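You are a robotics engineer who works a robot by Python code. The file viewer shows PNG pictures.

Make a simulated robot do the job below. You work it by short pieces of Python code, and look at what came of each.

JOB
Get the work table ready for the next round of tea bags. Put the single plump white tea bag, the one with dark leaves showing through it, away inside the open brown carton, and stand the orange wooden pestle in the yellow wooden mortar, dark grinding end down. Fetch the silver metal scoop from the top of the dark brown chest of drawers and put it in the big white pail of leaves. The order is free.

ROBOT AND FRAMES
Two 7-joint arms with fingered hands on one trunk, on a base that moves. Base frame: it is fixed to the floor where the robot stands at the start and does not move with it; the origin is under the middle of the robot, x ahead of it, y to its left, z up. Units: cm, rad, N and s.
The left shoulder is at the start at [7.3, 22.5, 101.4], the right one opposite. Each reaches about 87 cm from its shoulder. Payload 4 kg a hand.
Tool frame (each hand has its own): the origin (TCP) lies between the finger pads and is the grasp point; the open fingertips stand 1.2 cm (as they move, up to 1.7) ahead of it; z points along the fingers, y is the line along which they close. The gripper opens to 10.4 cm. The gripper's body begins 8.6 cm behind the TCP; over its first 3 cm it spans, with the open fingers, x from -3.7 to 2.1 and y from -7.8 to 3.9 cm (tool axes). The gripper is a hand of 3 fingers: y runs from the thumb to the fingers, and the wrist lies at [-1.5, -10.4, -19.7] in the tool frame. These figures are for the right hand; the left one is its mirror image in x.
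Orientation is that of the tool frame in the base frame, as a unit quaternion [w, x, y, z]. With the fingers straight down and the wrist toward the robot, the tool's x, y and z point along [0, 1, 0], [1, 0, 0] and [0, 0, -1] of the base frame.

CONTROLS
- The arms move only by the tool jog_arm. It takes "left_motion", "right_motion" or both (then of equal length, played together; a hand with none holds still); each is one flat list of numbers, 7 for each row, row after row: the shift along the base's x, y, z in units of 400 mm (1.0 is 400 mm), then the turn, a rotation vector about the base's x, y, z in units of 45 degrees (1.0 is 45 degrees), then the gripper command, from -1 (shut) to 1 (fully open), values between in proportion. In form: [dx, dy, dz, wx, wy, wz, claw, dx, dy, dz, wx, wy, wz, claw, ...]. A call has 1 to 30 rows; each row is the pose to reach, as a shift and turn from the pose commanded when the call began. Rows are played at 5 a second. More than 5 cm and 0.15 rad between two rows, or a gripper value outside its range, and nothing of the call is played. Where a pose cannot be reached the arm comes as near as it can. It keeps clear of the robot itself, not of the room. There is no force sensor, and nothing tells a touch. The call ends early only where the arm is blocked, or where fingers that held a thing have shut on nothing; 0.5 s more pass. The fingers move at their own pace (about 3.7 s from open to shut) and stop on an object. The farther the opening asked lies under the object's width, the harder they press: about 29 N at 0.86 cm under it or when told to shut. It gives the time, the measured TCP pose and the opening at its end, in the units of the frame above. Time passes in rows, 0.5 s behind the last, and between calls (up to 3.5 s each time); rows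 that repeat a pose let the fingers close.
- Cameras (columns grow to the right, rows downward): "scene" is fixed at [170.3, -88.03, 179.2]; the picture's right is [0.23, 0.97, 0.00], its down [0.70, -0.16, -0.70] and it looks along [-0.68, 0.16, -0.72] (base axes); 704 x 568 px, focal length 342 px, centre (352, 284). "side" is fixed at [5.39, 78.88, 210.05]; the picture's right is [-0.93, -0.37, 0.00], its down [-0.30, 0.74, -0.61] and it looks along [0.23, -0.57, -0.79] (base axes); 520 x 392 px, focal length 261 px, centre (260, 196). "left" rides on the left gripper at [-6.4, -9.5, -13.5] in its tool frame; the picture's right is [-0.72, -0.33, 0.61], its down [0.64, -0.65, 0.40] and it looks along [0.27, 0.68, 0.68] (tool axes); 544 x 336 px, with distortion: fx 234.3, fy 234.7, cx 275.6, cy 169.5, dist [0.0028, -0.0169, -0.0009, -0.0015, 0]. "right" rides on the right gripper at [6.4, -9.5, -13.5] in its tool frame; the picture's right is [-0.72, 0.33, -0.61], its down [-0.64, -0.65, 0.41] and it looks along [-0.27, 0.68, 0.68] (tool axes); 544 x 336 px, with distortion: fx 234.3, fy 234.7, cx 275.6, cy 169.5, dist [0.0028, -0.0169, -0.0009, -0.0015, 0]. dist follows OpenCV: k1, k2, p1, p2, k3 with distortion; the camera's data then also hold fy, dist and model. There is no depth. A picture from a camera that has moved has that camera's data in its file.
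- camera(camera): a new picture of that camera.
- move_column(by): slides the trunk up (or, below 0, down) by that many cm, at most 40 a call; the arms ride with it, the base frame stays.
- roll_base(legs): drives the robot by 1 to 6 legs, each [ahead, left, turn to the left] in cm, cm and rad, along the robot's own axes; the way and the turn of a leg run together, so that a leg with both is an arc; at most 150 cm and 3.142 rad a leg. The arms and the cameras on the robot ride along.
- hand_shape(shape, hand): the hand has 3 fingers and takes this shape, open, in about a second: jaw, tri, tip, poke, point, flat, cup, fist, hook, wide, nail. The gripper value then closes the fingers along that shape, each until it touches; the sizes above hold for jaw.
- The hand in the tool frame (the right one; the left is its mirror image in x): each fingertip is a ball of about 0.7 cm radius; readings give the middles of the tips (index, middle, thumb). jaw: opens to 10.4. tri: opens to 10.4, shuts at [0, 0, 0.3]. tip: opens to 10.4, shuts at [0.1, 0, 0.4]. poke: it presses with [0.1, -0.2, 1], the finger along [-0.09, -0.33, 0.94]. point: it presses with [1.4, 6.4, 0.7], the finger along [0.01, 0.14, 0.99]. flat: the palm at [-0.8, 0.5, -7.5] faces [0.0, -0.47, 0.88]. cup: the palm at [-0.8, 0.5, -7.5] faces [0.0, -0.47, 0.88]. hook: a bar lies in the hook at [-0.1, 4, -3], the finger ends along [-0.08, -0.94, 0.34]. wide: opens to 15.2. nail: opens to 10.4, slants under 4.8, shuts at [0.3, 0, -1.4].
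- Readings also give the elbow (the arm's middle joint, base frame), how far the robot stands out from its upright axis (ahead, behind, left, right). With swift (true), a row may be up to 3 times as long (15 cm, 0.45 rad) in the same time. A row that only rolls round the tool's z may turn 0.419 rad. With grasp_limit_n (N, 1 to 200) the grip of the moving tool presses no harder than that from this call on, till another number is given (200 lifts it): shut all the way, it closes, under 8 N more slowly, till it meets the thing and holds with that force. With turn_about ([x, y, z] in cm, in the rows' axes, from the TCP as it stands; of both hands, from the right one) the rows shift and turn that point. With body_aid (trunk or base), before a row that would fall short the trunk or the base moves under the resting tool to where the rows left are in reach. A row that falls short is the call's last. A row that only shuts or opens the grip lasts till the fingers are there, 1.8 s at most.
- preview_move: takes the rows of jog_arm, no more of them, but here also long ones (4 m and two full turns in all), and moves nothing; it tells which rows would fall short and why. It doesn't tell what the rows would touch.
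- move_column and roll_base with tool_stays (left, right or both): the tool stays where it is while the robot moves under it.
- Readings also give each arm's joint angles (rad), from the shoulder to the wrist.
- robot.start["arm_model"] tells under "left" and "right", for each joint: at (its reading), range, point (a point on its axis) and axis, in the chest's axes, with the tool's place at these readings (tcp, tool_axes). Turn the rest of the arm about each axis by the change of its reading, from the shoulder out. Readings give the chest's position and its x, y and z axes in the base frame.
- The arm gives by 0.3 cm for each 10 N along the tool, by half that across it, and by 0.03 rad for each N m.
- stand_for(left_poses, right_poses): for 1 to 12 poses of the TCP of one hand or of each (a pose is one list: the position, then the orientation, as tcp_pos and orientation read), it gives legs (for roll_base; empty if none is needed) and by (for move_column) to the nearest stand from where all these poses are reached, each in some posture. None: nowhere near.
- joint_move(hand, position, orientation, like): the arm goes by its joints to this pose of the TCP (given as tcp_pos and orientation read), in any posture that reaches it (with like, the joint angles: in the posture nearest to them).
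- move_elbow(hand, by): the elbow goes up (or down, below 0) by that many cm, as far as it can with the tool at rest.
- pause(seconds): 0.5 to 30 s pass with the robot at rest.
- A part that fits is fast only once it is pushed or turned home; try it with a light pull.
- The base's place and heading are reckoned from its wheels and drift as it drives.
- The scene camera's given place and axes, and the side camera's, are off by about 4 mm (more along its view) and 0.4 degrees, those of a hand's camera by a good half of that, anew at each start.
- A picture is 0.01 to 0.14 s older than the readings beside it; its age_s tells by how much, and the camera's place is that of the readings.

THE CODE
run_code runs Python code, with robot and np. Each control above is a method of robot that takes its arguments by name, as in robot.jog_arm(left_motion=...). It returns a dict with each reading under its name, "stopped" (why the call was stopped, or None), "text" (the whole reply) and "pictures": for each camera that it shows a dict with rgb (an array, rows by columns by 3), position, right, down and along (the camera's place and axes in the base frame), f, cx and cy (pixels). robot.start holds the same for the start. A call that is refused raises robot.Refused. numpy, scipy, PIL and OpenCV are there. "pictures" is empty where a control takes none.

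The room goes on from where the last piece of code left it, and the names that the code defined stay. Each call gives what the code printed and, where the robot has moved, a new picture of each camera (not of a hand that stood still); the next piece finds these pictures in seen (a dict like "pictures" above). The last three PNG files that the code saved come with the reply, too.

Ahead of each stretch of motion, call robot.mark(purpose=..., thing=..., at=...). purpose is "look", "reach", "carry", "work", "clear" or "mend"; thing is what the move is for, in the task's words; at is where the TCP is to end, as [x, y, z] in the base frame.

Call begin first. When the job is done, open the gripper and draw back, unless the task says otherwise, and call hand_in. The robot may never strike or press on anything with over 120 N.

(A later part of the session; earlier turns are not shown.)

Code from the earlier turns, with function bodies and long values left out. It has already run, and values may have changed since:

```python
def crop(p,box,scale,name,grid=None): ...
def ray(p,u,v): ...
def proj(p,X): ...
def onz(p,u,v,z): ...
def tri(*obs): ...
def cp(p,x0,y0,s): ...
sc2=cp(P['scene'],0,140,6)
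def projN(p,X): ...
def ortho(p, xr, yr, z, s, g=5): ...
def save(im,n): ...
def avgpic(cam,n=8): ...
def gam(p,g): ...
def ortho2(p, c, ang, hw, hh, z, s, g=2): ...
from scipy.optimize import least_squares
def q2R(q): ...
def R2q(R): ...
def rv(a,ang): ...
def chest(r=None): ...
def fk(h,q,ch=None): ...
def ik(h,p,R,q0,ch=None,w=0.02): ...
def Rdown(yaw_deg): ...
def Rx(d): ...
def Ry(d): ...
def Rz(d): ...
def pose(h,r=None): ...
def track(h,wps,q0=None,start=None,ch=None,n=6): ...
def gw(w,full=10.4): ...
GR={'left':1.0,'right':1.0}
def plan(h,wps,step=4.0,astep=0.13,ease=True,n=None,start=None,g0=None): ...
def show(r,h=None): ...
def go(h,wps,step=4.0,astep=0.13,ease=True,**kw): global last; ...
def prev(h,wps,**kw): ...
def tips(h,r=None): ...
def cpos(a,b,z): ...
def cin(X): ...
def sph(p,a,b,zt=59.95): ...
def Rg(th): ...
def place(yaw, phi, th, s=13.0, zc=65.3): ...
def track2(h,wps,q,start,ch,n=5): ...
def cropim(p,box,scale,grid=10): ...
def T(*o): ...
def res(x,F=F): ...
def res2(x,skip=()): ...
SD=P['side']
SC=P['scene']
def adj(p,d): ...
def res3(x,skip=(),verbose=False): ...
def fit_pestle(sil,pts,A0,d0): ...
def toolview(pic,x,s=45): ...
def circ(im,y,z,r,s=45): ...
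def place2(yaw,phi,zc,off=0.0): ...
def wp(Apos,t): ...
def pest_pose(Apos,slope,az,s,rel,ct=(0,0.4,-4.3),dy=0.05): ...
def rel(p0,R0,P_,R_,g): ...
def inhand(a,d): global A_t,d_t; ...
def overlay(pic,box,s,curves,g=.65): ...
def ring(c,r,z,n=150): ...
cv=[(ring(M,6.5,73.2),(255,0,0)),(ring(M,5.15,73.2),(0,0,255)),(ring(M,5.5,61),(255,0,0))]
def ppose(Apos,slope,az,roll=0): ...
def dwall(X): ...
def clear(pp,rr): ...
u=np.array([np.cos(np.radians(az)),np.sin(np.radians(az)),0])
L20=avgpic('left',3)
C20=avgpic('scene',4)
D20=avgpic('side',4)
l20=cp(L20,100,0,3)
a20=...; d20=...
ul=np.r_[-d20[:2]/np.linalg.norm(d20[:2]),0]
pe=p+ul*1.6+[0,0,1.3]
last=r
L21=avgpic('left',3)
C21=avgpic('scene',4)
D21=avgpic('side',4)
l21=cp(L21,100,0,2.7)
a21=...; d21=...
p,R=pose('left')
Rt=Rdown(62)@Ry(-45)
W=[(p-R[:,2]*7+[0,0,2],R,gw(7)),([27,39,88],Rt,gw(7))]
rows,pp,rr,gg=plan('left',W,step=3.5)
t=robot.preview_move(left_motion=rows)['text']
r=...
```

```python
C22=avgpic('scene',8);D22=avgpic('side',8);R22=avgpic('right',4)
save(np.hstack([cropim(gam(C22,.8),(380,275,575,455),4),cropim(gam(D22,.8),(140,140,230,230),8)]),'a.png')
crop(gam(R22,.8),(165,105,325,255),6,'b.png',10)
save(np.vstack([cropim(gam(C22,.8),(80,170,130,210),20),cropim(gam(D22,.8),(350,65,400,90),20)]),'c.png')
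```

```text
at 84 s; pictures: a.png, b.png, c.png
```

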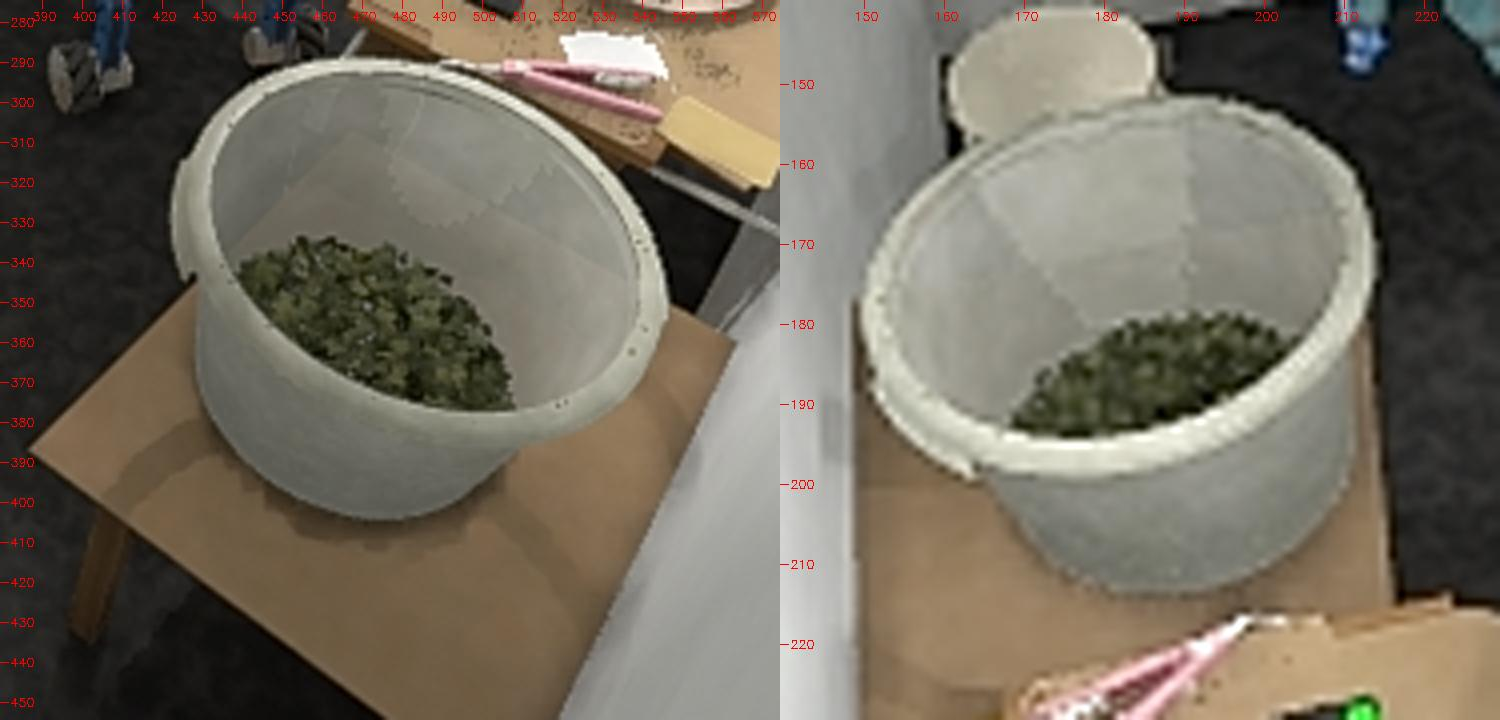

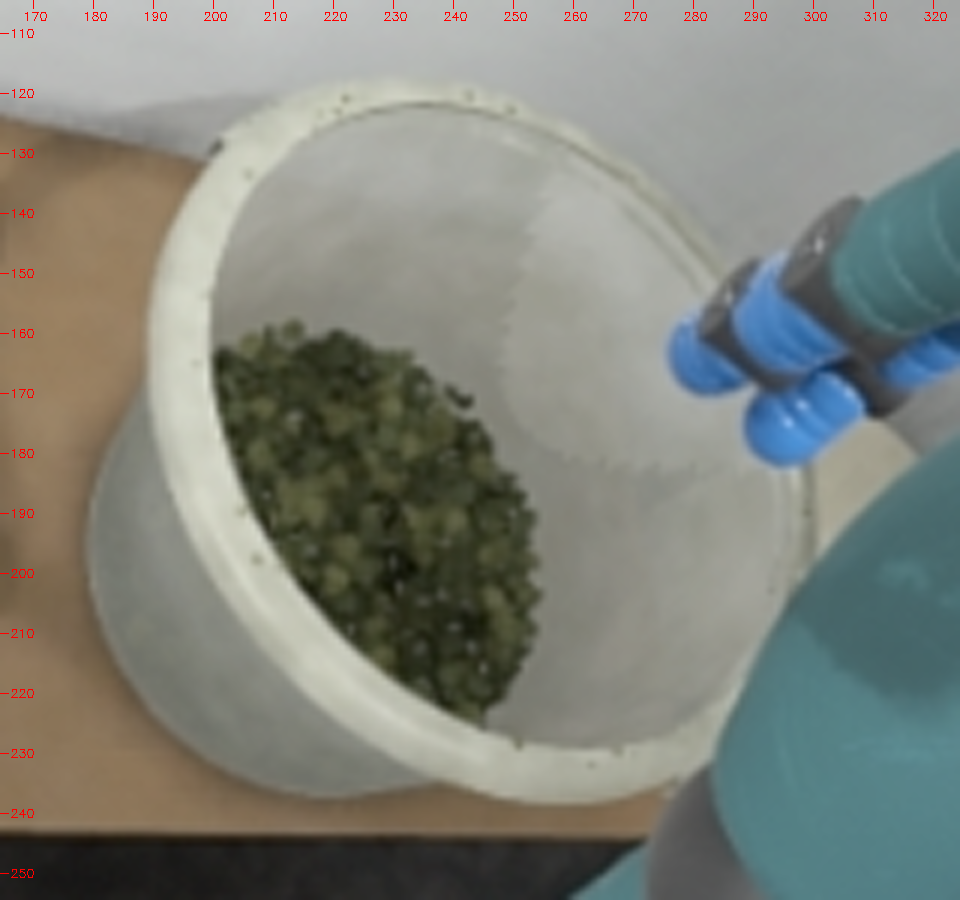

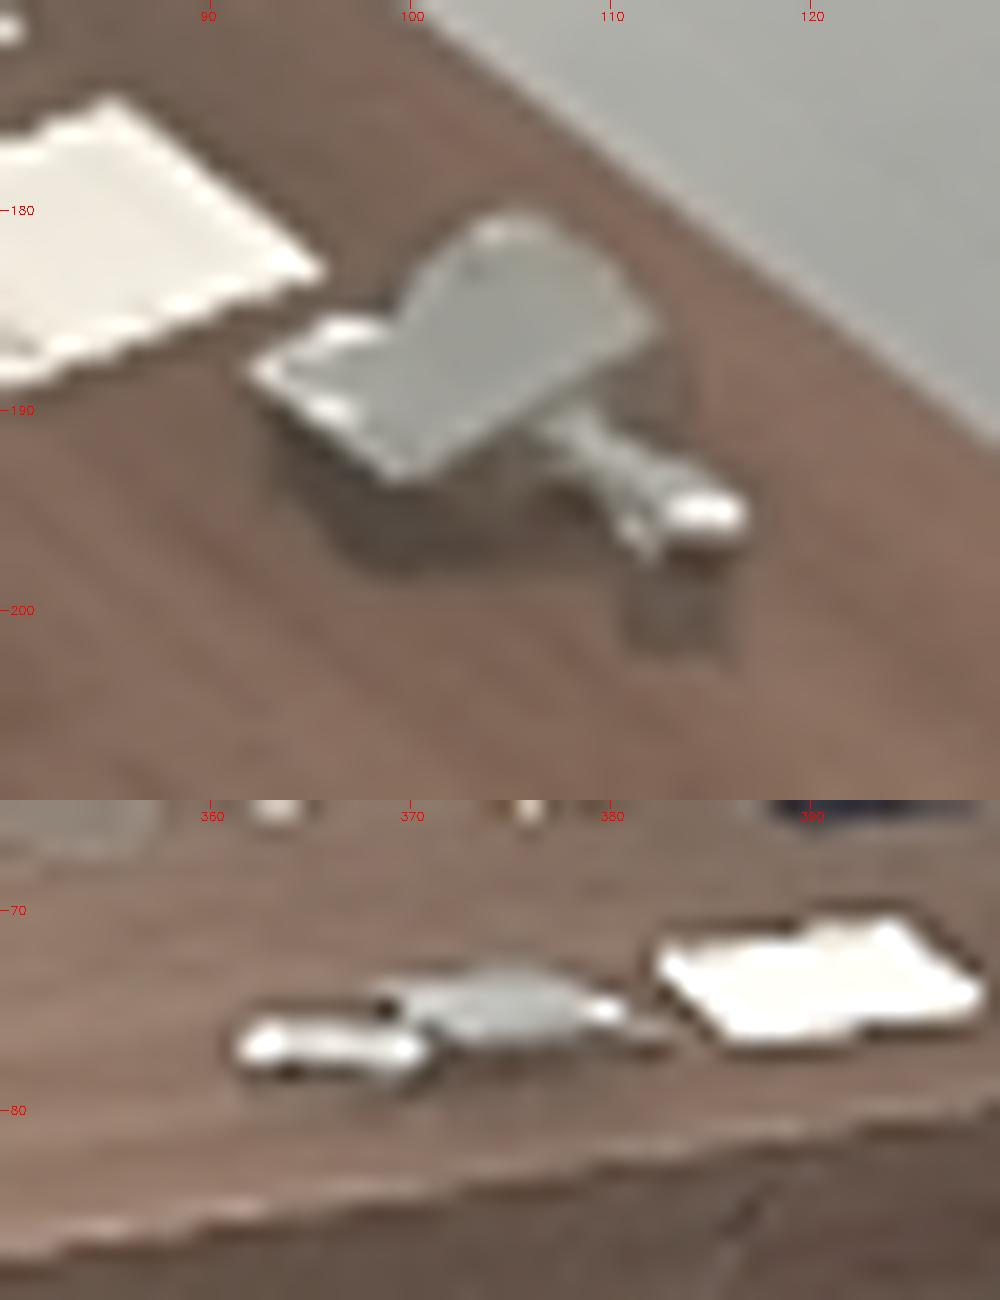

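```python
c22=cp(C22,380,275,4);d22=lambda X,Y:cp(D22,140,140,8)(X-780,Y);r22=cp(R22,165,105,6)
def fit_circle(obs,x0):
    f=lambda x:[np.linalg.norm(onz(p,u,v,x[2])[:2]-x[:2])-x[3] for p,u,v in obs]
    s=least_squares(f,x0);print(s.x,s.fun.round(1));return s.x
rim=fit_circle([c22(*q) for q in [(212,190),(260,95),(350,70),(480,97),(590,185),(640,300),(590,385),(490,411),(360,380),(255,295)]]+[d22(*q) for q in [(893,310),(970,180),(1100,122),(1200,112),(1310,160),(1338,240),(1270,365),(1090,438),(950,410)]]+[r22(*q) for q in [(211,330),(260,175),(420,100),(600,170),(795,520),(580,748),(420,700),(270,540)]],[100,-20,70,20])
leaf=fit_circle([c22(*q) for q in [(245,265),(320,240),(410,258),(480,315),(512,390)]]+[d22(*q) for q in [(1015,420),(1060,360),(1130,325),(1210,315),(1285,335)]]+[r22(*q) for q in [(220,352),(320,332),(410,360),(490,440),(538,560),(520,665),(485,715)]],[100,-20,50,15])
bot=fit_circle([c22(*q) for q in [(205,405),(270,485),(380,520),(470,492),(505,455)]]+[d22(*q) for q in [(1030,535),(1090,585),(1170,596),(1280,565),(1345,490)]]+[r22(*q) for q in [(87,545),(130,690),(230,775),(330,797)]],[100,-20,40,15])
print('low table corner',onz(*c22(27,450),bot[2]),onz(*r22(0,833),bot[2]),onz(*r22(640,838),bot[2]))
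cs=cp(C22,80,170,20);ds=lambda X,Y:cp(D22,350,65,20)(X,Y-800)
print('handle end',tri(cs(690,530),ds(245,1048)),'root',tri(cs(560,440),ds(425,1050)),'lip',tri(cs(370,335),ds(680,1035)))
print('cabinet',tri((SC,301,326),(SD,235,108)),tri((SC,157.5,218),(SD,343.5,92)))
for yawd in (-53.5,-65):
    a=np.radians(yawd);f=np.array([np.cos(a),np.sin(a)]);l=np.array([-f[1],f[0]])
    print(yawd,np.array([1.5,-168.2])-f*62+l*12)
```

```text
[104.67  -19.294  70.835  19.964] [ 0.6  1.3  0.7 -0.4 -1.5 -0.4  0.  -0.  -0.1 -0.2  0.7  0.1 -0.3  0.3 -0.1 -1.2 -1.5 -0.3  0.7  0.4  0.7  0.7 -0.5 -0.5  0.1  0.3  0.3]
[105.105 -19.029  46.328  15.927] [ 0.9  0.3 -0.  -0.6 -0.7  1.1  1.1  0.4 -0.1 -0.3  0.1  0.  -0.1 -0.9 -0.5 -0.4 -0.2]
[104.733 -19.456  42.447  17.084] [ 0.5  0.4 -0.3 -0.7 -0.1  0.5  0.3 -0.2 -0.2 -0.9  0.3  0.4  0.2 -0.2]
low table corner [104.989 -57.765  42.447] [ 77.16  -12.037  42.447] [101.982 -51.482  42.447]
handle end (array([   5.47, -165.76,   90.57]), [0.9, 0.9]) root (array([  -2.06, -171.02,   89.35]), [0.86, 0.86]) lip (array([ -12.66, -179.14,   87.71]), [0.43, 0.43])
cabinet (array([ 95.43, -89.14,  82.94]), [0.12, 0.12]) (array([  16.57, -147.74,   83.09]), [0.55, 0.55])
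-53.5 [ -25.733 -111.223]
-65 [ -13.827 -106.937]
at 84 s; pictures: none, as the robot has not moved
```

```python
def leg_to(x,y,th):
    bx,by,bh=last['robot x, y, heading'];dth=th-bh
    d=Rz(np.degrees(-bh-dth/2))[:2,:2]@np.array([x-bx,y-by])/np.sinc(dth/2/np.pi)
    return [float(d[0]),float(d[1]),float(dth)]
goal=(-27.8,-120.2,np.radians(-53.5))
lg=leg_to(*goal);print(lg)
robot.mark(purpose='reach',thing='silver metal scoop',at=[-1.5,-170.6,91.0])
r=robot.roll_base(legs=[[x*0.65 for x in lg]]);last=r;show(r,'right')
```

```text
[30.688273181192855, -124.28258900571004, -0.9337511498169663]
stopped: None t 89.3
  right_tcp_pos [39.42, -123.1, 118.03]
  right_orientation [-0.001, 0.889, 0.459, -0.002]
  right_width 10.34
  right_shape jaw
  right_fingertips [[0.59, 5.71, 0.29], [-1.03, 5.91, 0.37], [-0.06, -5.85, 0.23]]
  right_joint angles [1.07, 0.415, -0.351, 1.792, 0.517, -2.011, 0.731]
  right_elbow [9.44, -126.95, 114.79]
  robot x, y, heading [-5.49, -81.33, -0.618]
  chest position [-5.22, -81.6, 125.34]
at 89 s; pictures: scene, right, left, side
```

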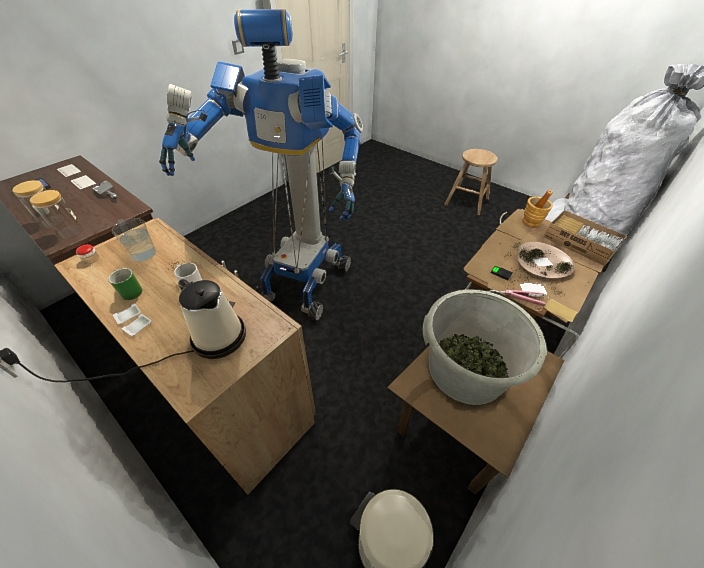

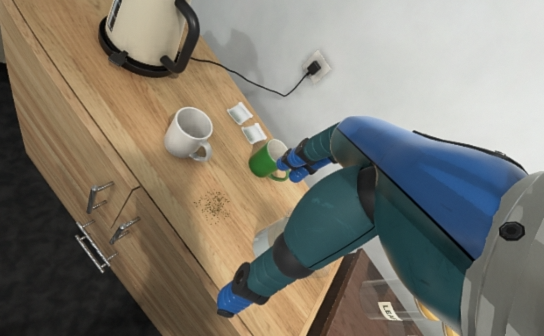

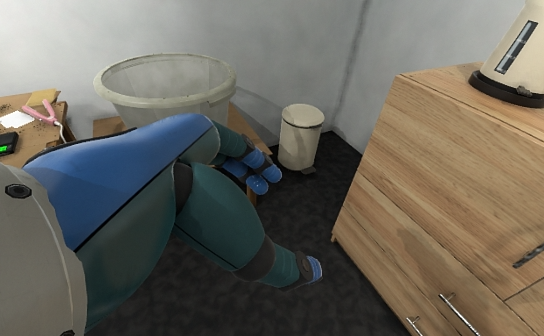

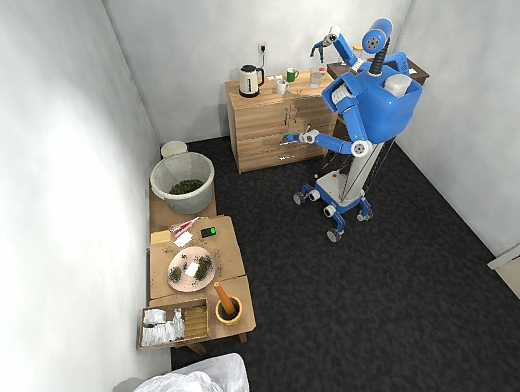

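```python
lg=leg_to(*goal);print(lg)
r=robot.roll_base(legs=[lg]);last=r;show(r,'right')
R23=avgpic('right',4);L23=avgpic('left',3);C23=avgpic('scene',4)
crop(gam(R23,.75),(100,170,330,336),5,'a.png',10)
```

```text
[11.344275627270479, -43.55102700425444, -0.3157511498169663]
stopped: None t 92.2
  right_tcp_pos [2.03, -173.56, 118.06]
  right_orientation [-0.001, 0.95, 0.313, -0.002]
  right_width 10.34
  right_shape jaw
  right_fingertips [[0.59, 5.71, 0.29], [-1.03, 5.91, 0.37], [-0.06, -5.85, 0.23]]
  right_joint angles [1.07, 0.414, -0.351, 1.792, 0.517, -2.011, 0.731]
  right_elbow [-28.17, -168.12, 114.96]
  robot x, y, heading [-27.61, -120.19, -0.935]
  chest position [-27.36, -120.21, 125.32]
at 92 s; pictures: scene, right, left, side, a.png
```

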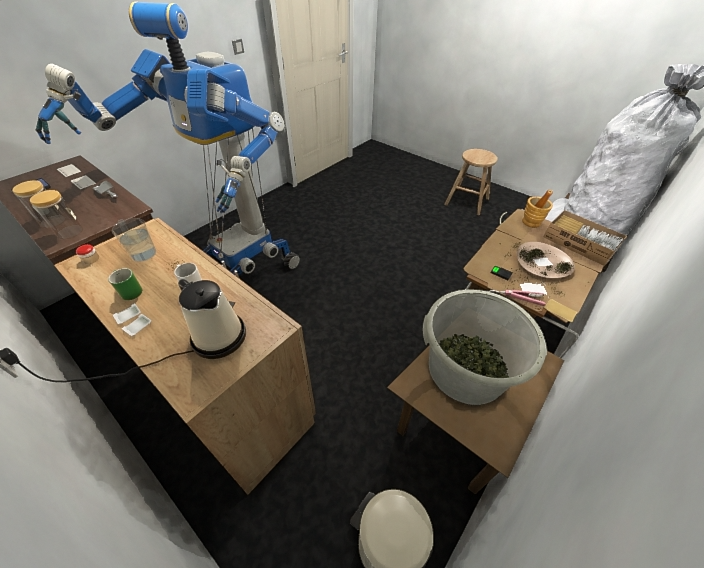

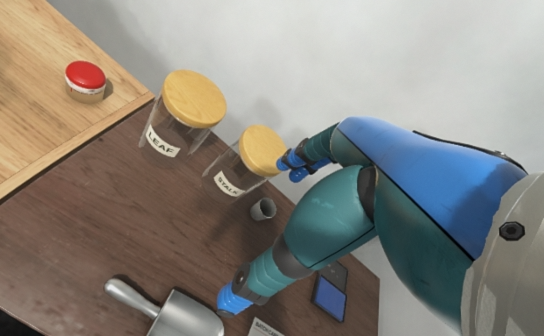

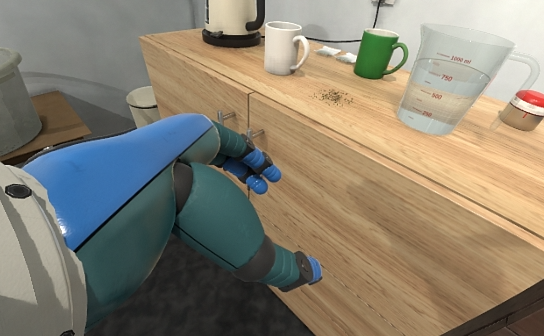

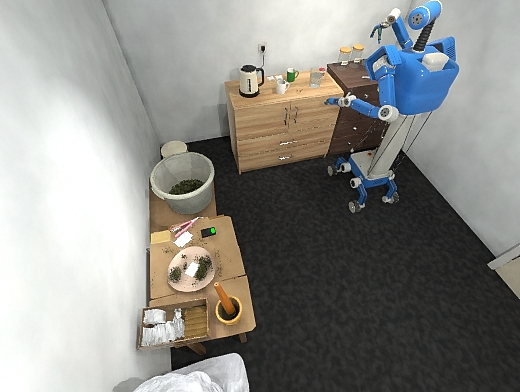

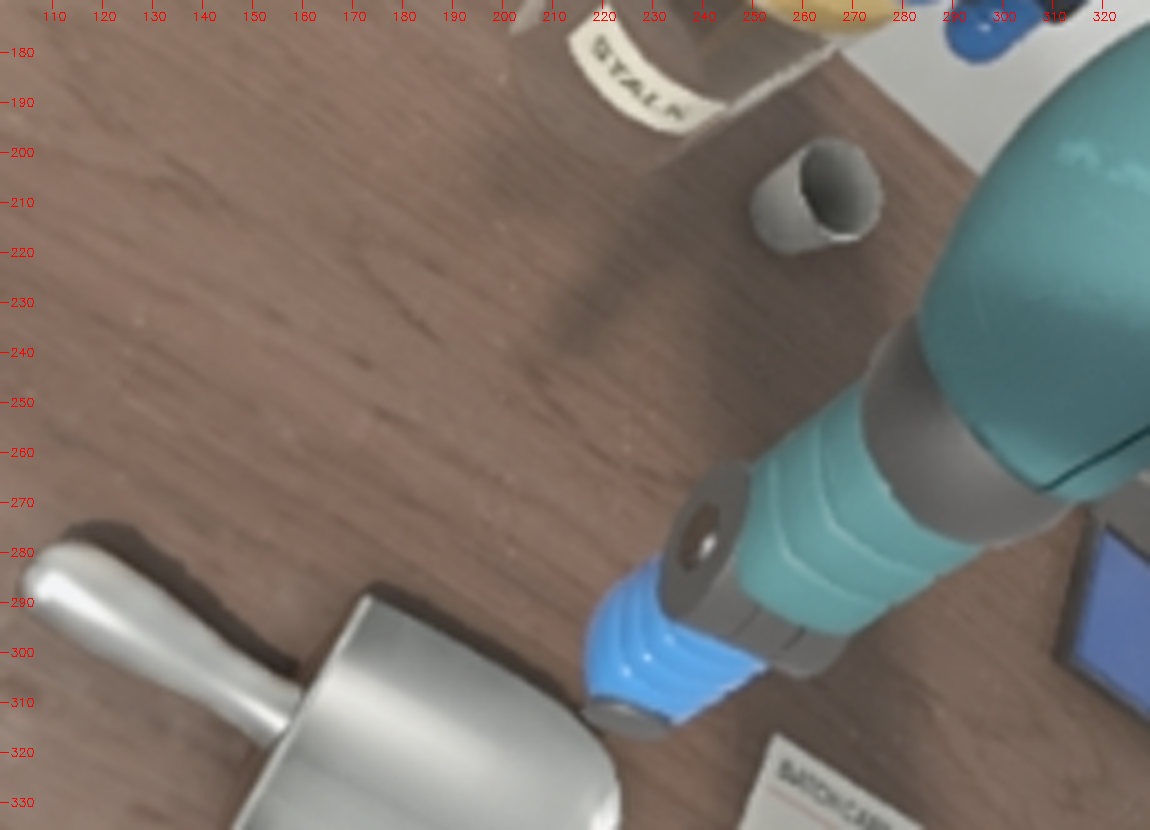

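```python
r23=cp(R23,100,170,5)
print('chest back corner',onz(R23,156,98,87.4),onz(*sc2(275,692),87.4))
print('card corner',onz(*r23(775,735),87.4),onz(*sc2(485,296),87.4))
print('plate corner',tri(r23(369,595),cs(400,480)),'end',tri(r23(35,570),cs(690,530)))
for z in (91,92,93): print(z,onz(*r23(369,595),z),onz(*r23(232,828),z),onz(*cs(400,480),z),onz(*cs(660,325),z))
for t,ob in zip(tips('right'),[0,1,2]): print(proj(C23,t))
crop(gam(C23,.8),(25,90,95,155),10,'b.png',10)
save(np.hstack([ortho2(gam(q,.75),(-2,-171),np.radians(-54),16,12,z,22,2) for q,z in ((R23,91.7),(C23,91.7))]),'a.png')
q=track('right',[([-1,-172,108],Rdown(0)),([-2,-171,99],Rdown(35)),([-2,-171,91.5],Rdown(35))])
```

```text
chest back corner [  35.11  -182.671   87.4  ] [  39.588 -185.981   87.4  ]
card corner [ -13.975 -187.181   87.4  ] [ -13.419 -188.104   87.4  ]
plate corner (array([  -2.12, -174.78,   89.57]), [0.38, 0.38]) end (array([   2.49, -166.96,   89.93]), [0.45, 0.45])
91 [  -2.113 -173.999   91.   ] [  -5.985 -169.075   91.   ] [   0.58  -173.827   91.   ] [  -5.816 -169.51    91.   ]
92 [  -2.022 -173.708   92.   ] [  -5.799 -168.905   92.   ] [   2.505 -172.854   92.   ] [  -3.819 -168.587   92.   ]
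93 [  -1.931 -173.417   93.   ] [  -5.613 -168.734   93.   ] [   4.429 -171.882   93.   ] [  -1.823 -167.663   93.   ]
[ 51.195 144.134]
[ 49.361 143.373]
[ 80.303 134.654]
[  -1. -172.  108.] q [ 0.84  0.7  -0.44  1.81  1.17 -1.47 -0.05] err 0.00 marg 0.21 elbow [ -39. -169.  112.] wrist [ -11. -174.  128.]
[  -2. -171.   99.] q [ 0.77  0.64 -0.5   1.57  1.43 -1.48 -0.82] err 0.00 marg 0.53 elbow [ -39. -168.  110.] wrist [ -10. -178.  119.]
[  -2.  -171.    91.5] q [ 0.69  0.59 -0.56  1.48  1.38 -1.38 -0.94] err 0.00 marg 0.54 elbow [ -39. -166.  107.] wrist [ -10. -178.  111.]
at 92 s; pictures: b.png, a.png
```

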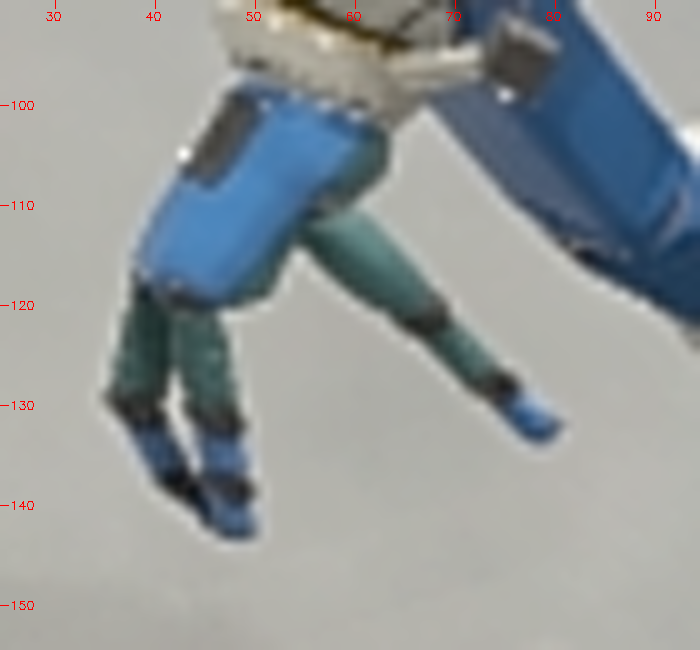

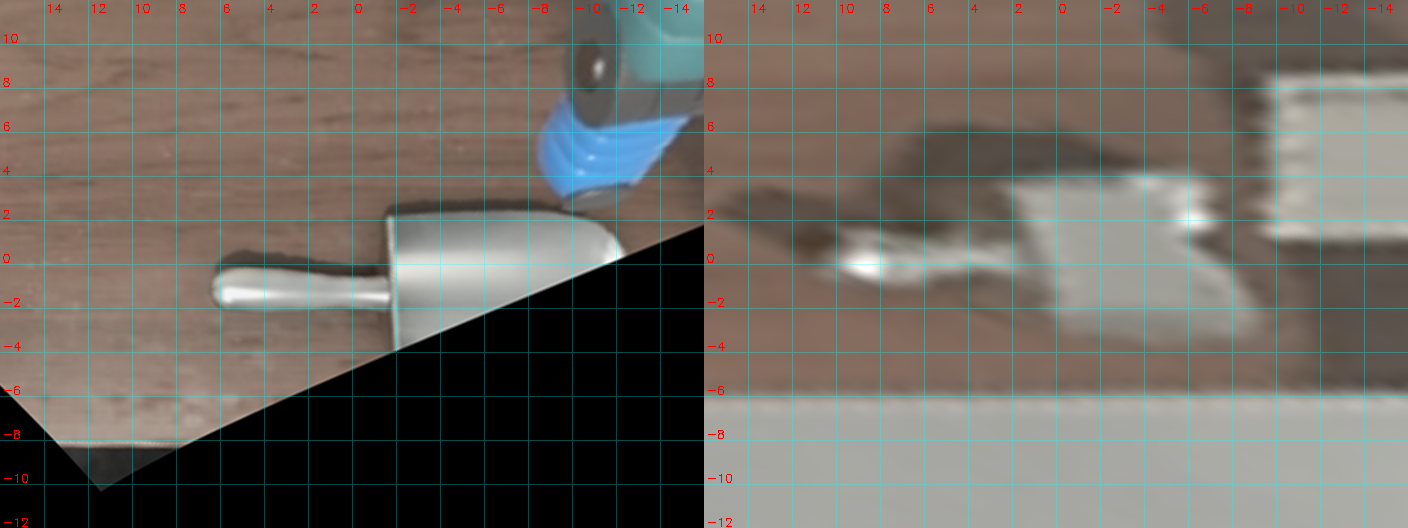

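```python
Rs=Rdown(34)
W=[([-2.2,-172,106],Rdown(2),gw(6.5)),([-4.0,-171.5,97.5],Rs,gw(4.5))]
robot.mark(purpose='reach',thing='silver metal scoop',at=[-4.0,-171.5,91.0])
prev('right',W)
r=go('right',W)
R24=avgpic('right',4);crop(gam(R24,.75),(90,130,340,336),4.5,'a.png',10)
C24=avgpic('scene',4);crop(gam(C24,.8),(70,150,135,210),14,'b.png',10)
```

```text
13 rows
every row is in reach
right fingertips at the last pose, as now bent (base frame): [[0.2, -167.9, 97.4], [1.3, -169.3, 97.3], [-9.1, -174.9, 97.4]]
13 rows
stopped: None t 96.0
  right_tcp_pos [-4.27, -171.74, 97.75]
  right_orientation [-0.001, 0.471, 0.882, 0.003]
  right_width 4.41
  right_shape jaw
  right_fingertips [[0.59, 2.94, 0.46], [-1.09, 2.99, 0.35], [-0.02, -2.99, 0.27]]
  right_joint angles [0.695, 0.641, -0.435, 1.607, 1.401, -1.508, -0.833]
  right_elbow [-40.4, -166.75, 108.12]
  robot x, y, heading [-27.63, -120.2, -0.935]
  chest position [-27.63, -120.49, 125.39]
at 96 s; pictures: scene, right, side, a.png, b.png
```

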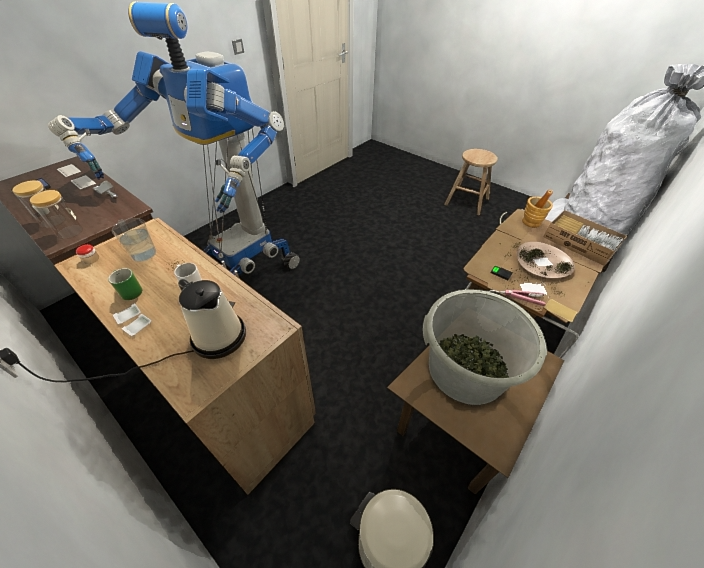

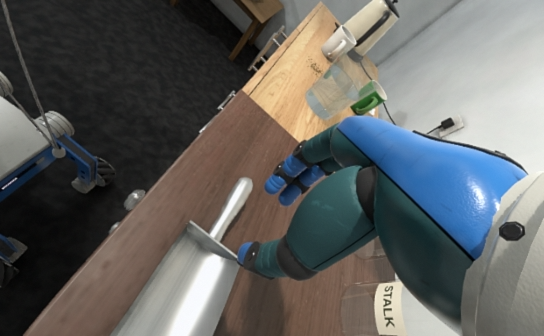

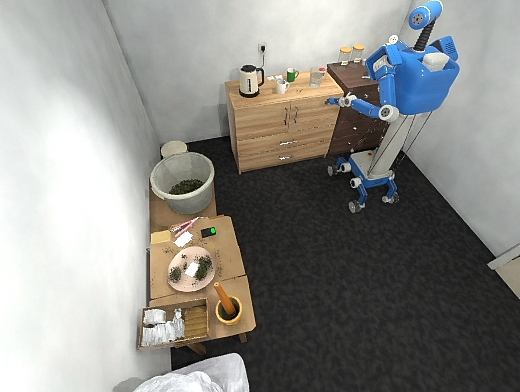

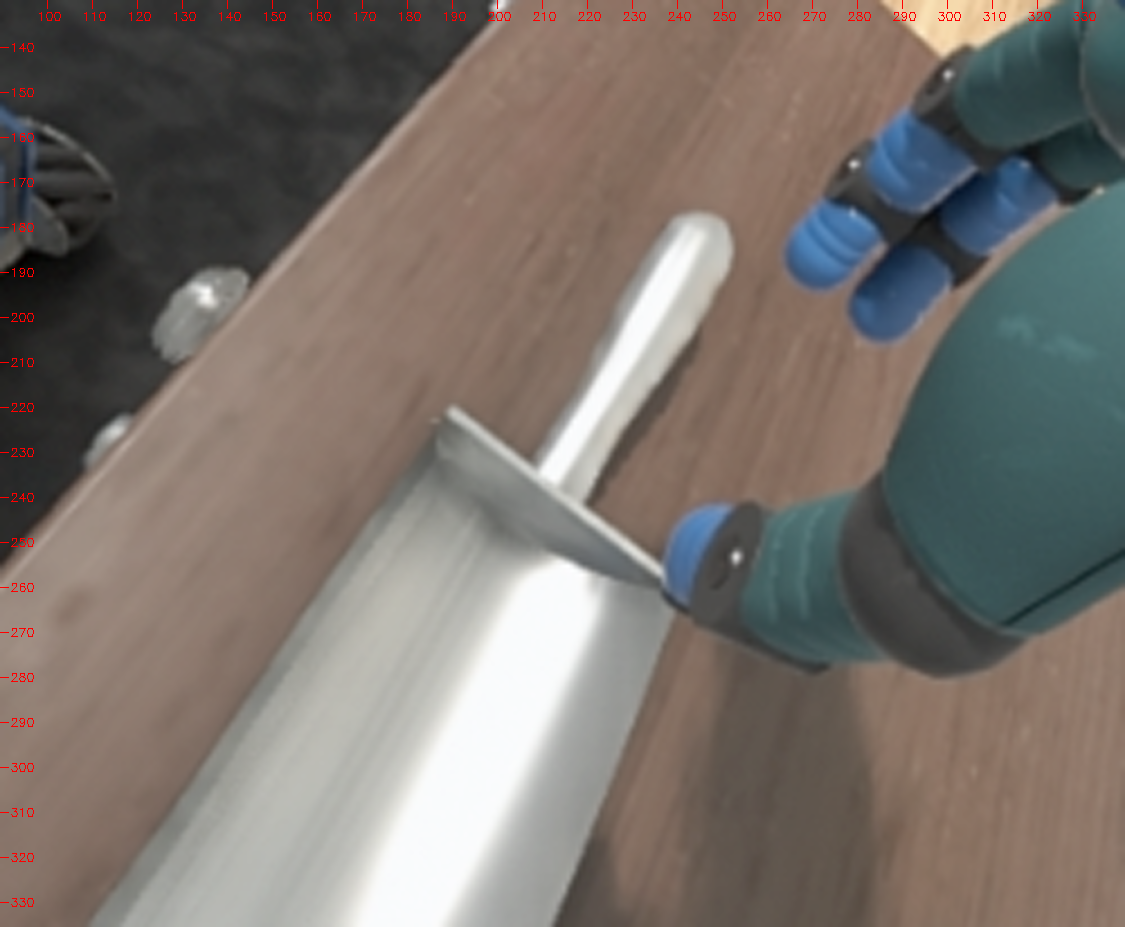

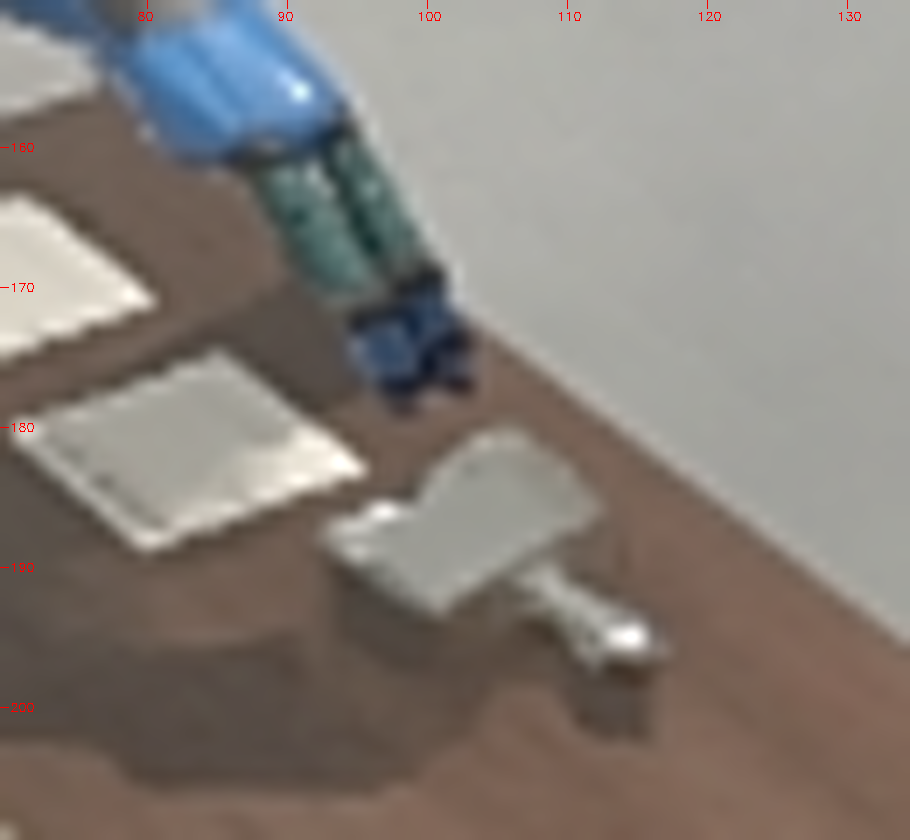

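```python
r24=cp(R24,90,130,4.5)
def plane(a,b):
    o,d1=ray(*a);_,d2=ray(*b);n=np.cross(d1,d2);return o,n/np.linalg.norm(n)
def hit(ob,pl):
    o,d=ray(*ob);return o+d*((pl[0]-o)@pl[1])/(d@pl[1])
p,R=pose('right');tl=lambda X:(R.T@(X-p)).round(2)
pl=plane(r23(369,597),r23(234,828))
for q in [(451,408),(560,492),(664,572)]: X=hit(r24(*q),pl);print('plate top',X,tl(X))
for q in [(490,515),(550,555),(610,578)]: X=hit(r24(*q),pl);print('plate bottom~',X,tl(X))
X=tri(r23(66,583),r24(697,247));print('handle end ball',X,tl(X[0]))
plh=plane(r23(66,583),r23(284,716))
for q in [(697,247),(630,370),(563,483)]: X=hit(r24(*q),plh);print('handle axis',X,tl(X))
pls=plane(r24(672,620),r24(553,925))
for q in [(371,596),(520,680)]: X=hit(r23(*q),pls);print('side top',X,tl(X))
print('chest side edge',hit((R24,240,89.5),plane((R23,156,98),(R23,0,205))))
print('label',tri(r23(570,40),(R24,376,288)))
def wid(a,b,X): o,d1=ray(*a);_,d2=ray(*b);return np.arccos(d1@d2)*np.linalg.norm(X-o)
print('neck',wid(r24(535,462),r24(588,495),hit(r24(563,483),plh)),'bulb',wid(r24(650,247),r24(722,287),hit(r24(690,260),plh)))
print([(proj(R24,t)-[90,130]+.5)*4.5 for t in tips('right')])
```

```text
plate top [  -6.325 -169.123   90.014] [ 3.28 -0.29  7.75]
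plate top [  -4.555 -171.577   89.489] [ 0.26 -0.18  8.26]
plate top [  -2.664 -174.196   88.932] [-2.98 -0.07  8.8 ]
plate bottom~ [  -5.323 -171.373   87.604] [ 0.84 -0.72 10.15]
plate bottom~ [  -4.29  -172.758   87.414] [-0.88 -0.63 10.33]
plate bottom~ [  -3.327 -173.831   87.769] [-2.31 -0.42  9.97]
handle end ball (array([   1.69, -167.23,   89.29]), [0.03, 0.03]) [0.39 7.42 8.49]
handle axis [   1.459 -167.316   89.598] [0.45 7.19 8.19]
handle axis [  -2.027 -169.71    89.878] [0.4  2.96 7.89]
handle axis [  -4.434 -171.43    89.529] [0.31 0.   8.22]
side top [  -2.331 -174.567   89.21 ] [-3.47  0.    8.52]
side top [  -6.912 -178.127   89.162] [-3.88 -5.79  8.55]
chest side edge [  11.989 -150.308   85.777]
label (array([  13.82, -186.97,   91.25]), [0.08, 0.08])
neck 1.3478747375180702 bulb 2.1203057317155873
[array([815.176, 250.881]), array([883.94, 302.29]), array([716.241, 554.359])]
at 96 s; pictures: none, as the robot has not moved
```

```python
for q in [(437,445),(300,628),(92,925)]: X=onz(*r24(*q),90.1);print(X,tl(X))
for q in [(672,620),(553,925)]: X=onz(*r24(*q),89.1);print(X,tl(X))
gw_=p+R@np.array([3.6,-2.6,0]);Rs2=Rdown(-55)
robot.mark(purpose='reach',thing='silver metal scoop',at=[float(gw_[0]),float(gw_[1]),89.1])
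W=[([gw_[0],gw_[1],94.5],Rs2,gw(3.0))]
rows,pp,rr,gg=plan('right',W,astep=.145);t=robot.preview_move(right_motion=rows)['text'];print(t)
if t.startswith('every row'):
    r=go('right',W,astep=.145)
    R25=avgpic('right',4);crop(gam(R25,.75),(90,130,340,336),4.5,'a.png',10)
    C25=avgpic('scene',4);crop(gam(C25,.8),(70,150,135,210),14,'b.png',10)
```

```text
[  -6.893 -169.731   90.1  ] [ 3.09 -1.1   7.66]
[ -10.218 -171.826   90.1  ] [ 3.2  -5.02  7.64]
[ -14.056 -174.419   90.1  ] [ 3.18 -9.66  7.62]
[  -3.034 -175.174   89.1  ] [-3.58 -0.92  8.63]
[  -7.702 -178.774   89.1  ] [-3.98 -6.8   8.6 ]
every row is in reach
right fingertips at the last pose, as now bent (base frame): [[-6.3, -172.1, 94.0], [-7.6, -173.2, 94.0], [-10.1, -167.6, 94.1]]
12 rows
stopped: None t 98.8
  right_tcp_pos [-8.46, -170.01, 94.6]
  right_orientation [0.002, 0.953, 0.303, -0.001]
  right_width 3.13
  right_shape jaw
  right_fingertips [[0.61, 2.16, 0.42], [-1.12, 2.26, 0.34], [-0.01, -2.25, 0.35]]
  right_joint angles [0.356, 0.511, -0.463, 2.15, 0.239, -1.663, 0.742]
  right_elbow [-44.14, -158.77, 99.64]
  robot x, y, heading [-27.63, -120.2, -0.935]
  chest position [-27.56, -120.33, 125.18]
at 99 s; pictures: scene, right, side, a.png, b.png
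```

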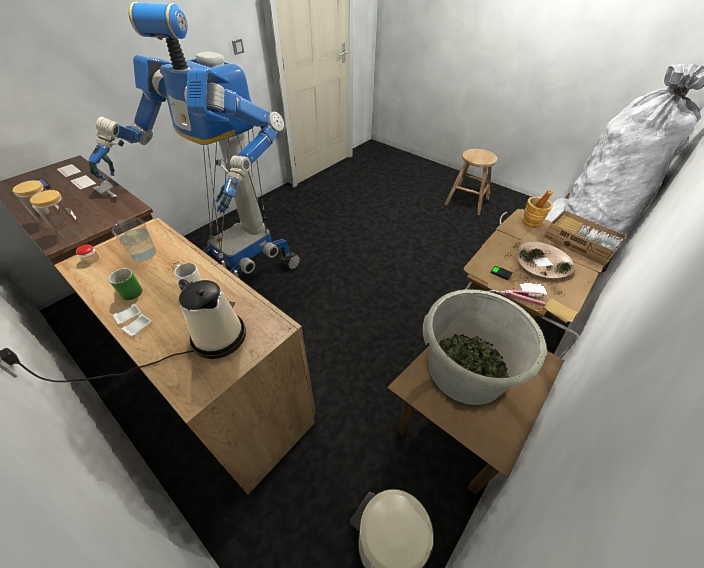

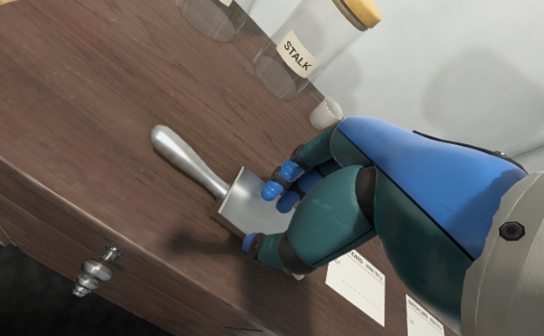

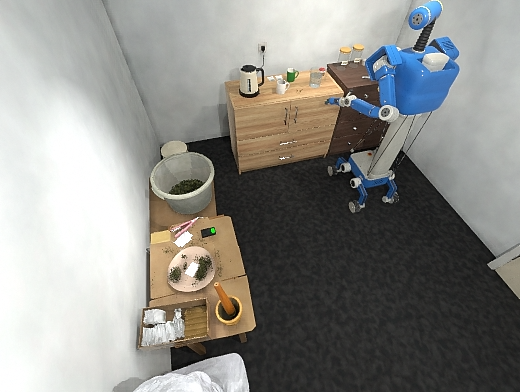

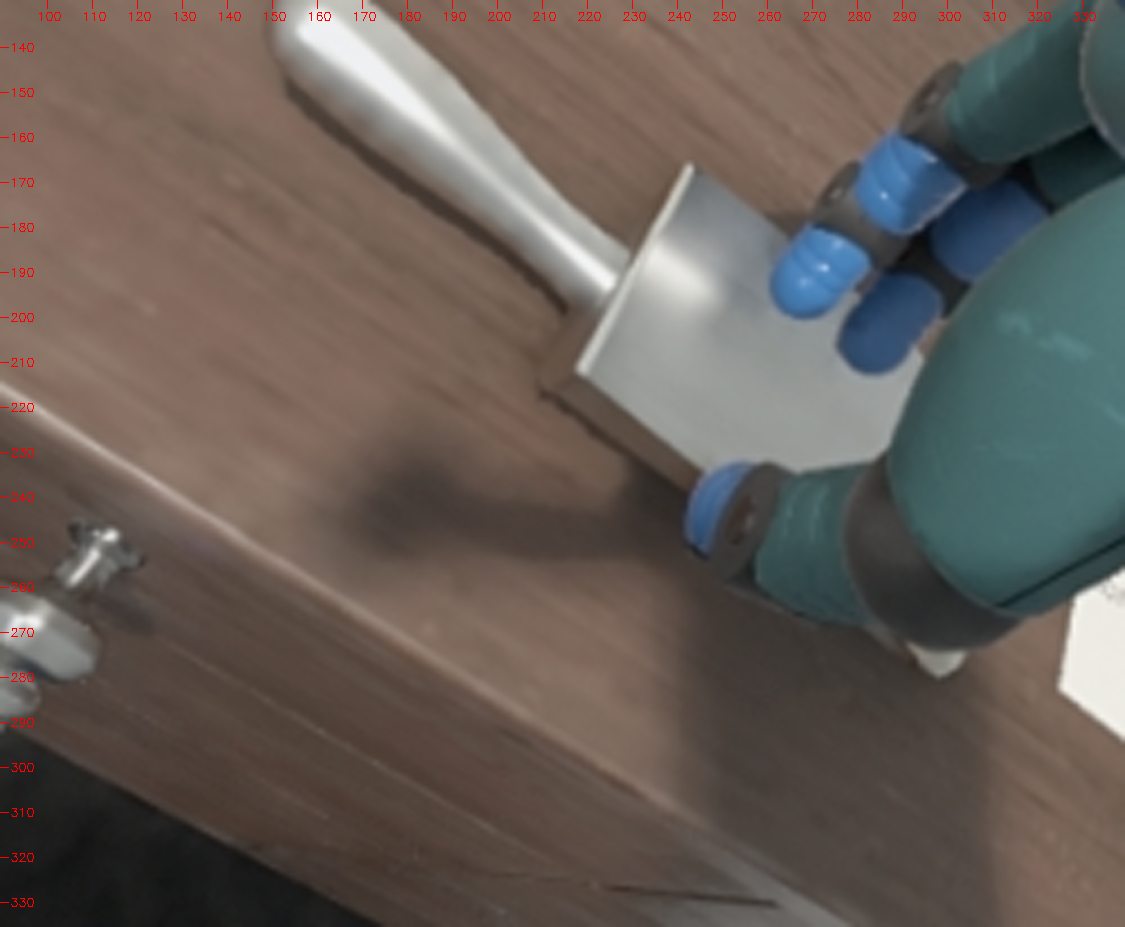

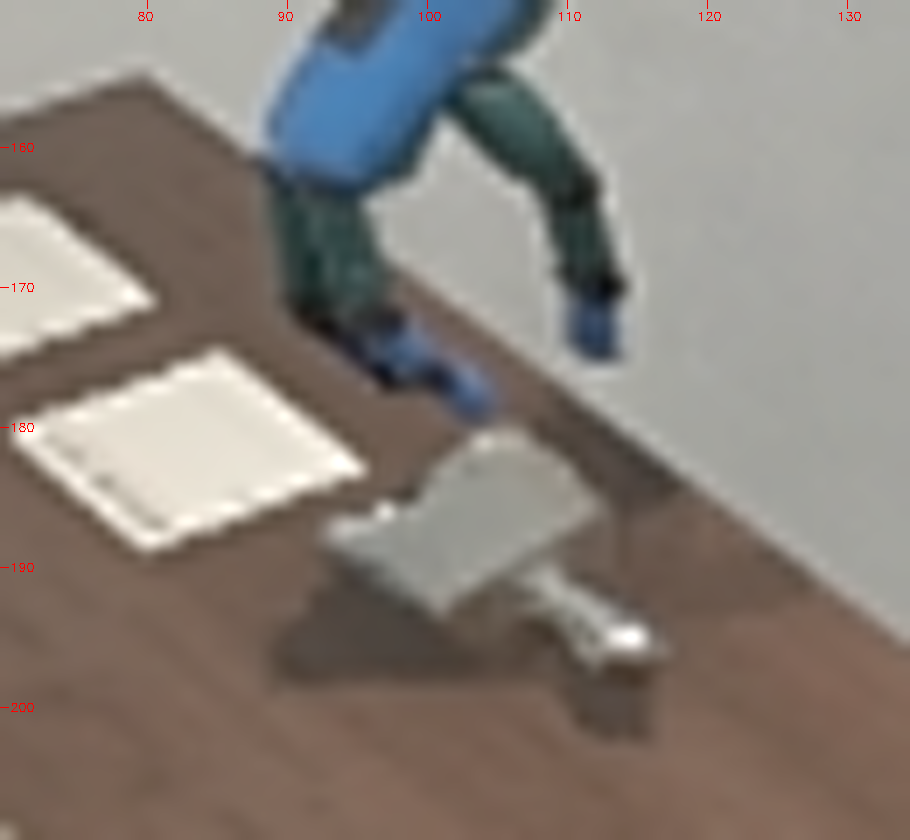

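```python
r25=cp(R25,90,130,4.5)
p,R=pose('right')
X=tri(r24(451,408),r25(579,371));print('near corner',X,tl(X[0]))
X2=tri(r23(369,596),r25(690,166));print('far corner',X2,tl(X2[0]))
X3=hit(r25(690,166),plane(r24(451,408),r24(664,572)));print(X3,tl(X3))
X4=tri(r23(775,735),(R25,*(np.array([353.5,250.0]))));print('card',X4)
pe=plane(r25(0,385),r25(840,925))
for q in [(0,570),(250,283),(490,15)]: X5=hit(r24(*q),pe);print('front edge',X5,tl(X5))
pw=plane(r25(579,373),r25(700,470))
for q in [(437,445),(300,628),(150,840)]: X5=hit(r24(*q),pw);print('wall sil',X5,tl(X5))
print(tl(onz(*r25(700,470),X[0][2])))
save(np.hstack([ortho2(gam(q,.75),p[:2],np.radians(-54.7),13,10,X[0][2],28,1) for q in (R24,R25)]),'a.png')
```

```text
near corner (array([  -6.44, -169.08,   89.98]), [0.12, 0.12]) [2.2  0.39 4.61]
far corner (array([  -2.4 , -174.78,   88.35]), [0.03, 0.03]) [2.21 7.37 6.27]
[  -2.621 -174.296   88.967] [2.31 6.85 5.65]
card (array([ -15.54, -186.77,   88.33]), [1.79, 1.79])
front edge [ -13.344 -168.463   84.944] [-3.06 -4.11  9.65]
front edge [  -7.717 -164.317   85.757] [ 3.92 -4.25  8.82]
front edge [   0.366 -158.45    86.616] [13.91 -4.37  7.93]
wall sil [  -6.359 -169.608   88.813] [1.97 0.87 5.78]
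wall sil [  -9.944 -171.83    89.038] [-2.24  0.61  5.57]
wall sil [ -12.953 -173.855   88.983] [-5.87  0.53  5.64]
[-0.99  0.14  4.62]
at 99 s; pictures: a.png
```

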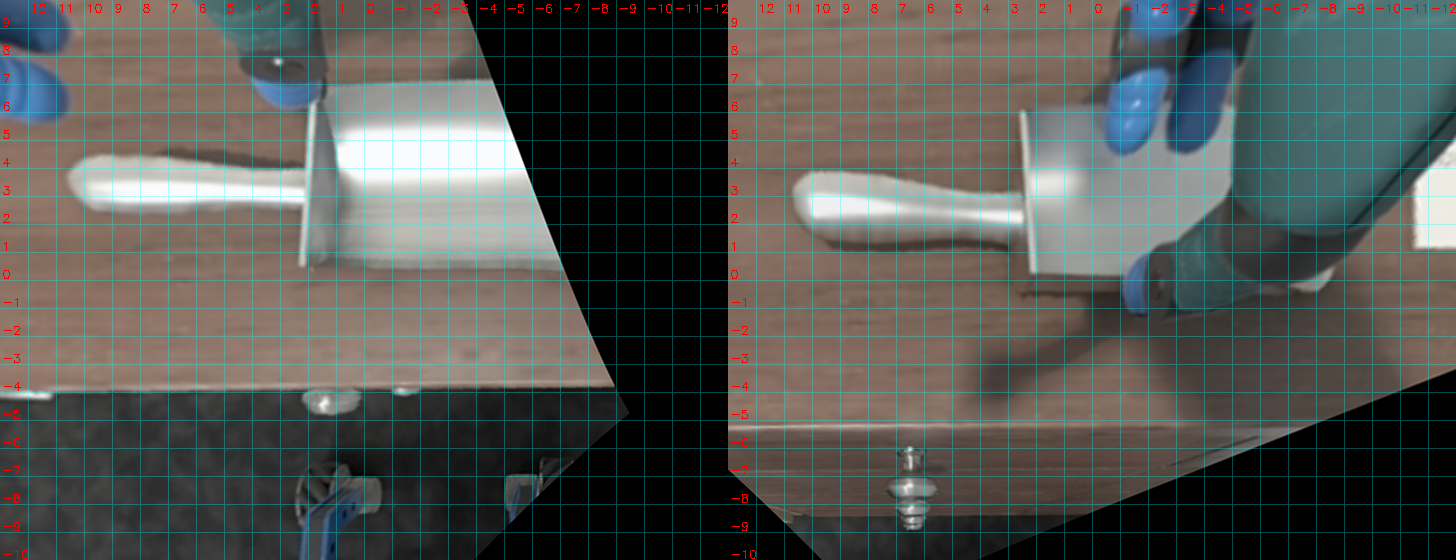

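```python
pg=p+R@np.array([-0.25,0.3,0]);pg[2]=89.0;Rs2=Rdown(-56)
robot.mark(purpose='reach',thing='silver metal scoop',at=[float(x) for x in pg])
rows,pp,rr,gg=plan('right',[(pg,Rs2,gw(2.4))],step=2.0)
rows+=rows[-7:-1]+[-1.0]
r=robot.jog_arm(right_motion=rows,grasp_limit_n=22);last=r;GR['right']=-1;show(r,'right')
R26=avgpic('right',4);crop(gam(R26,.75),(120,60,370,300),4,'a.png',10)
C26=avgpic('scene',4);crop(gam(C26,.8),(70,150,135,210),14,'b.png',10)
```

```text
stopped: None t 101.6
  right_tcp_pos [-8.27, -170.49, 89.29]
  right_orientation [0.001, 0.957, 0.291, 0.001]
  right_width 0.09
  right_shape jaw
  right_fingertips [[0.59, 0.24, 0.23], [-1.08, 0.61, 0.42], [0.02, -0.81, 0.3]]
  right_joint angles [0.286, 0.497, -0.51, 2.054, 0.161, -1.518, 0.761]
  right_elbow [-45.3, -156.97, 98.69]
  robot x, y, heading [-27.63, -120.21, -0.935]
  chest position [-27.71, -120.21, 125.22]
at 102 s; pictures: scene, right, side, a.png, b.png
```

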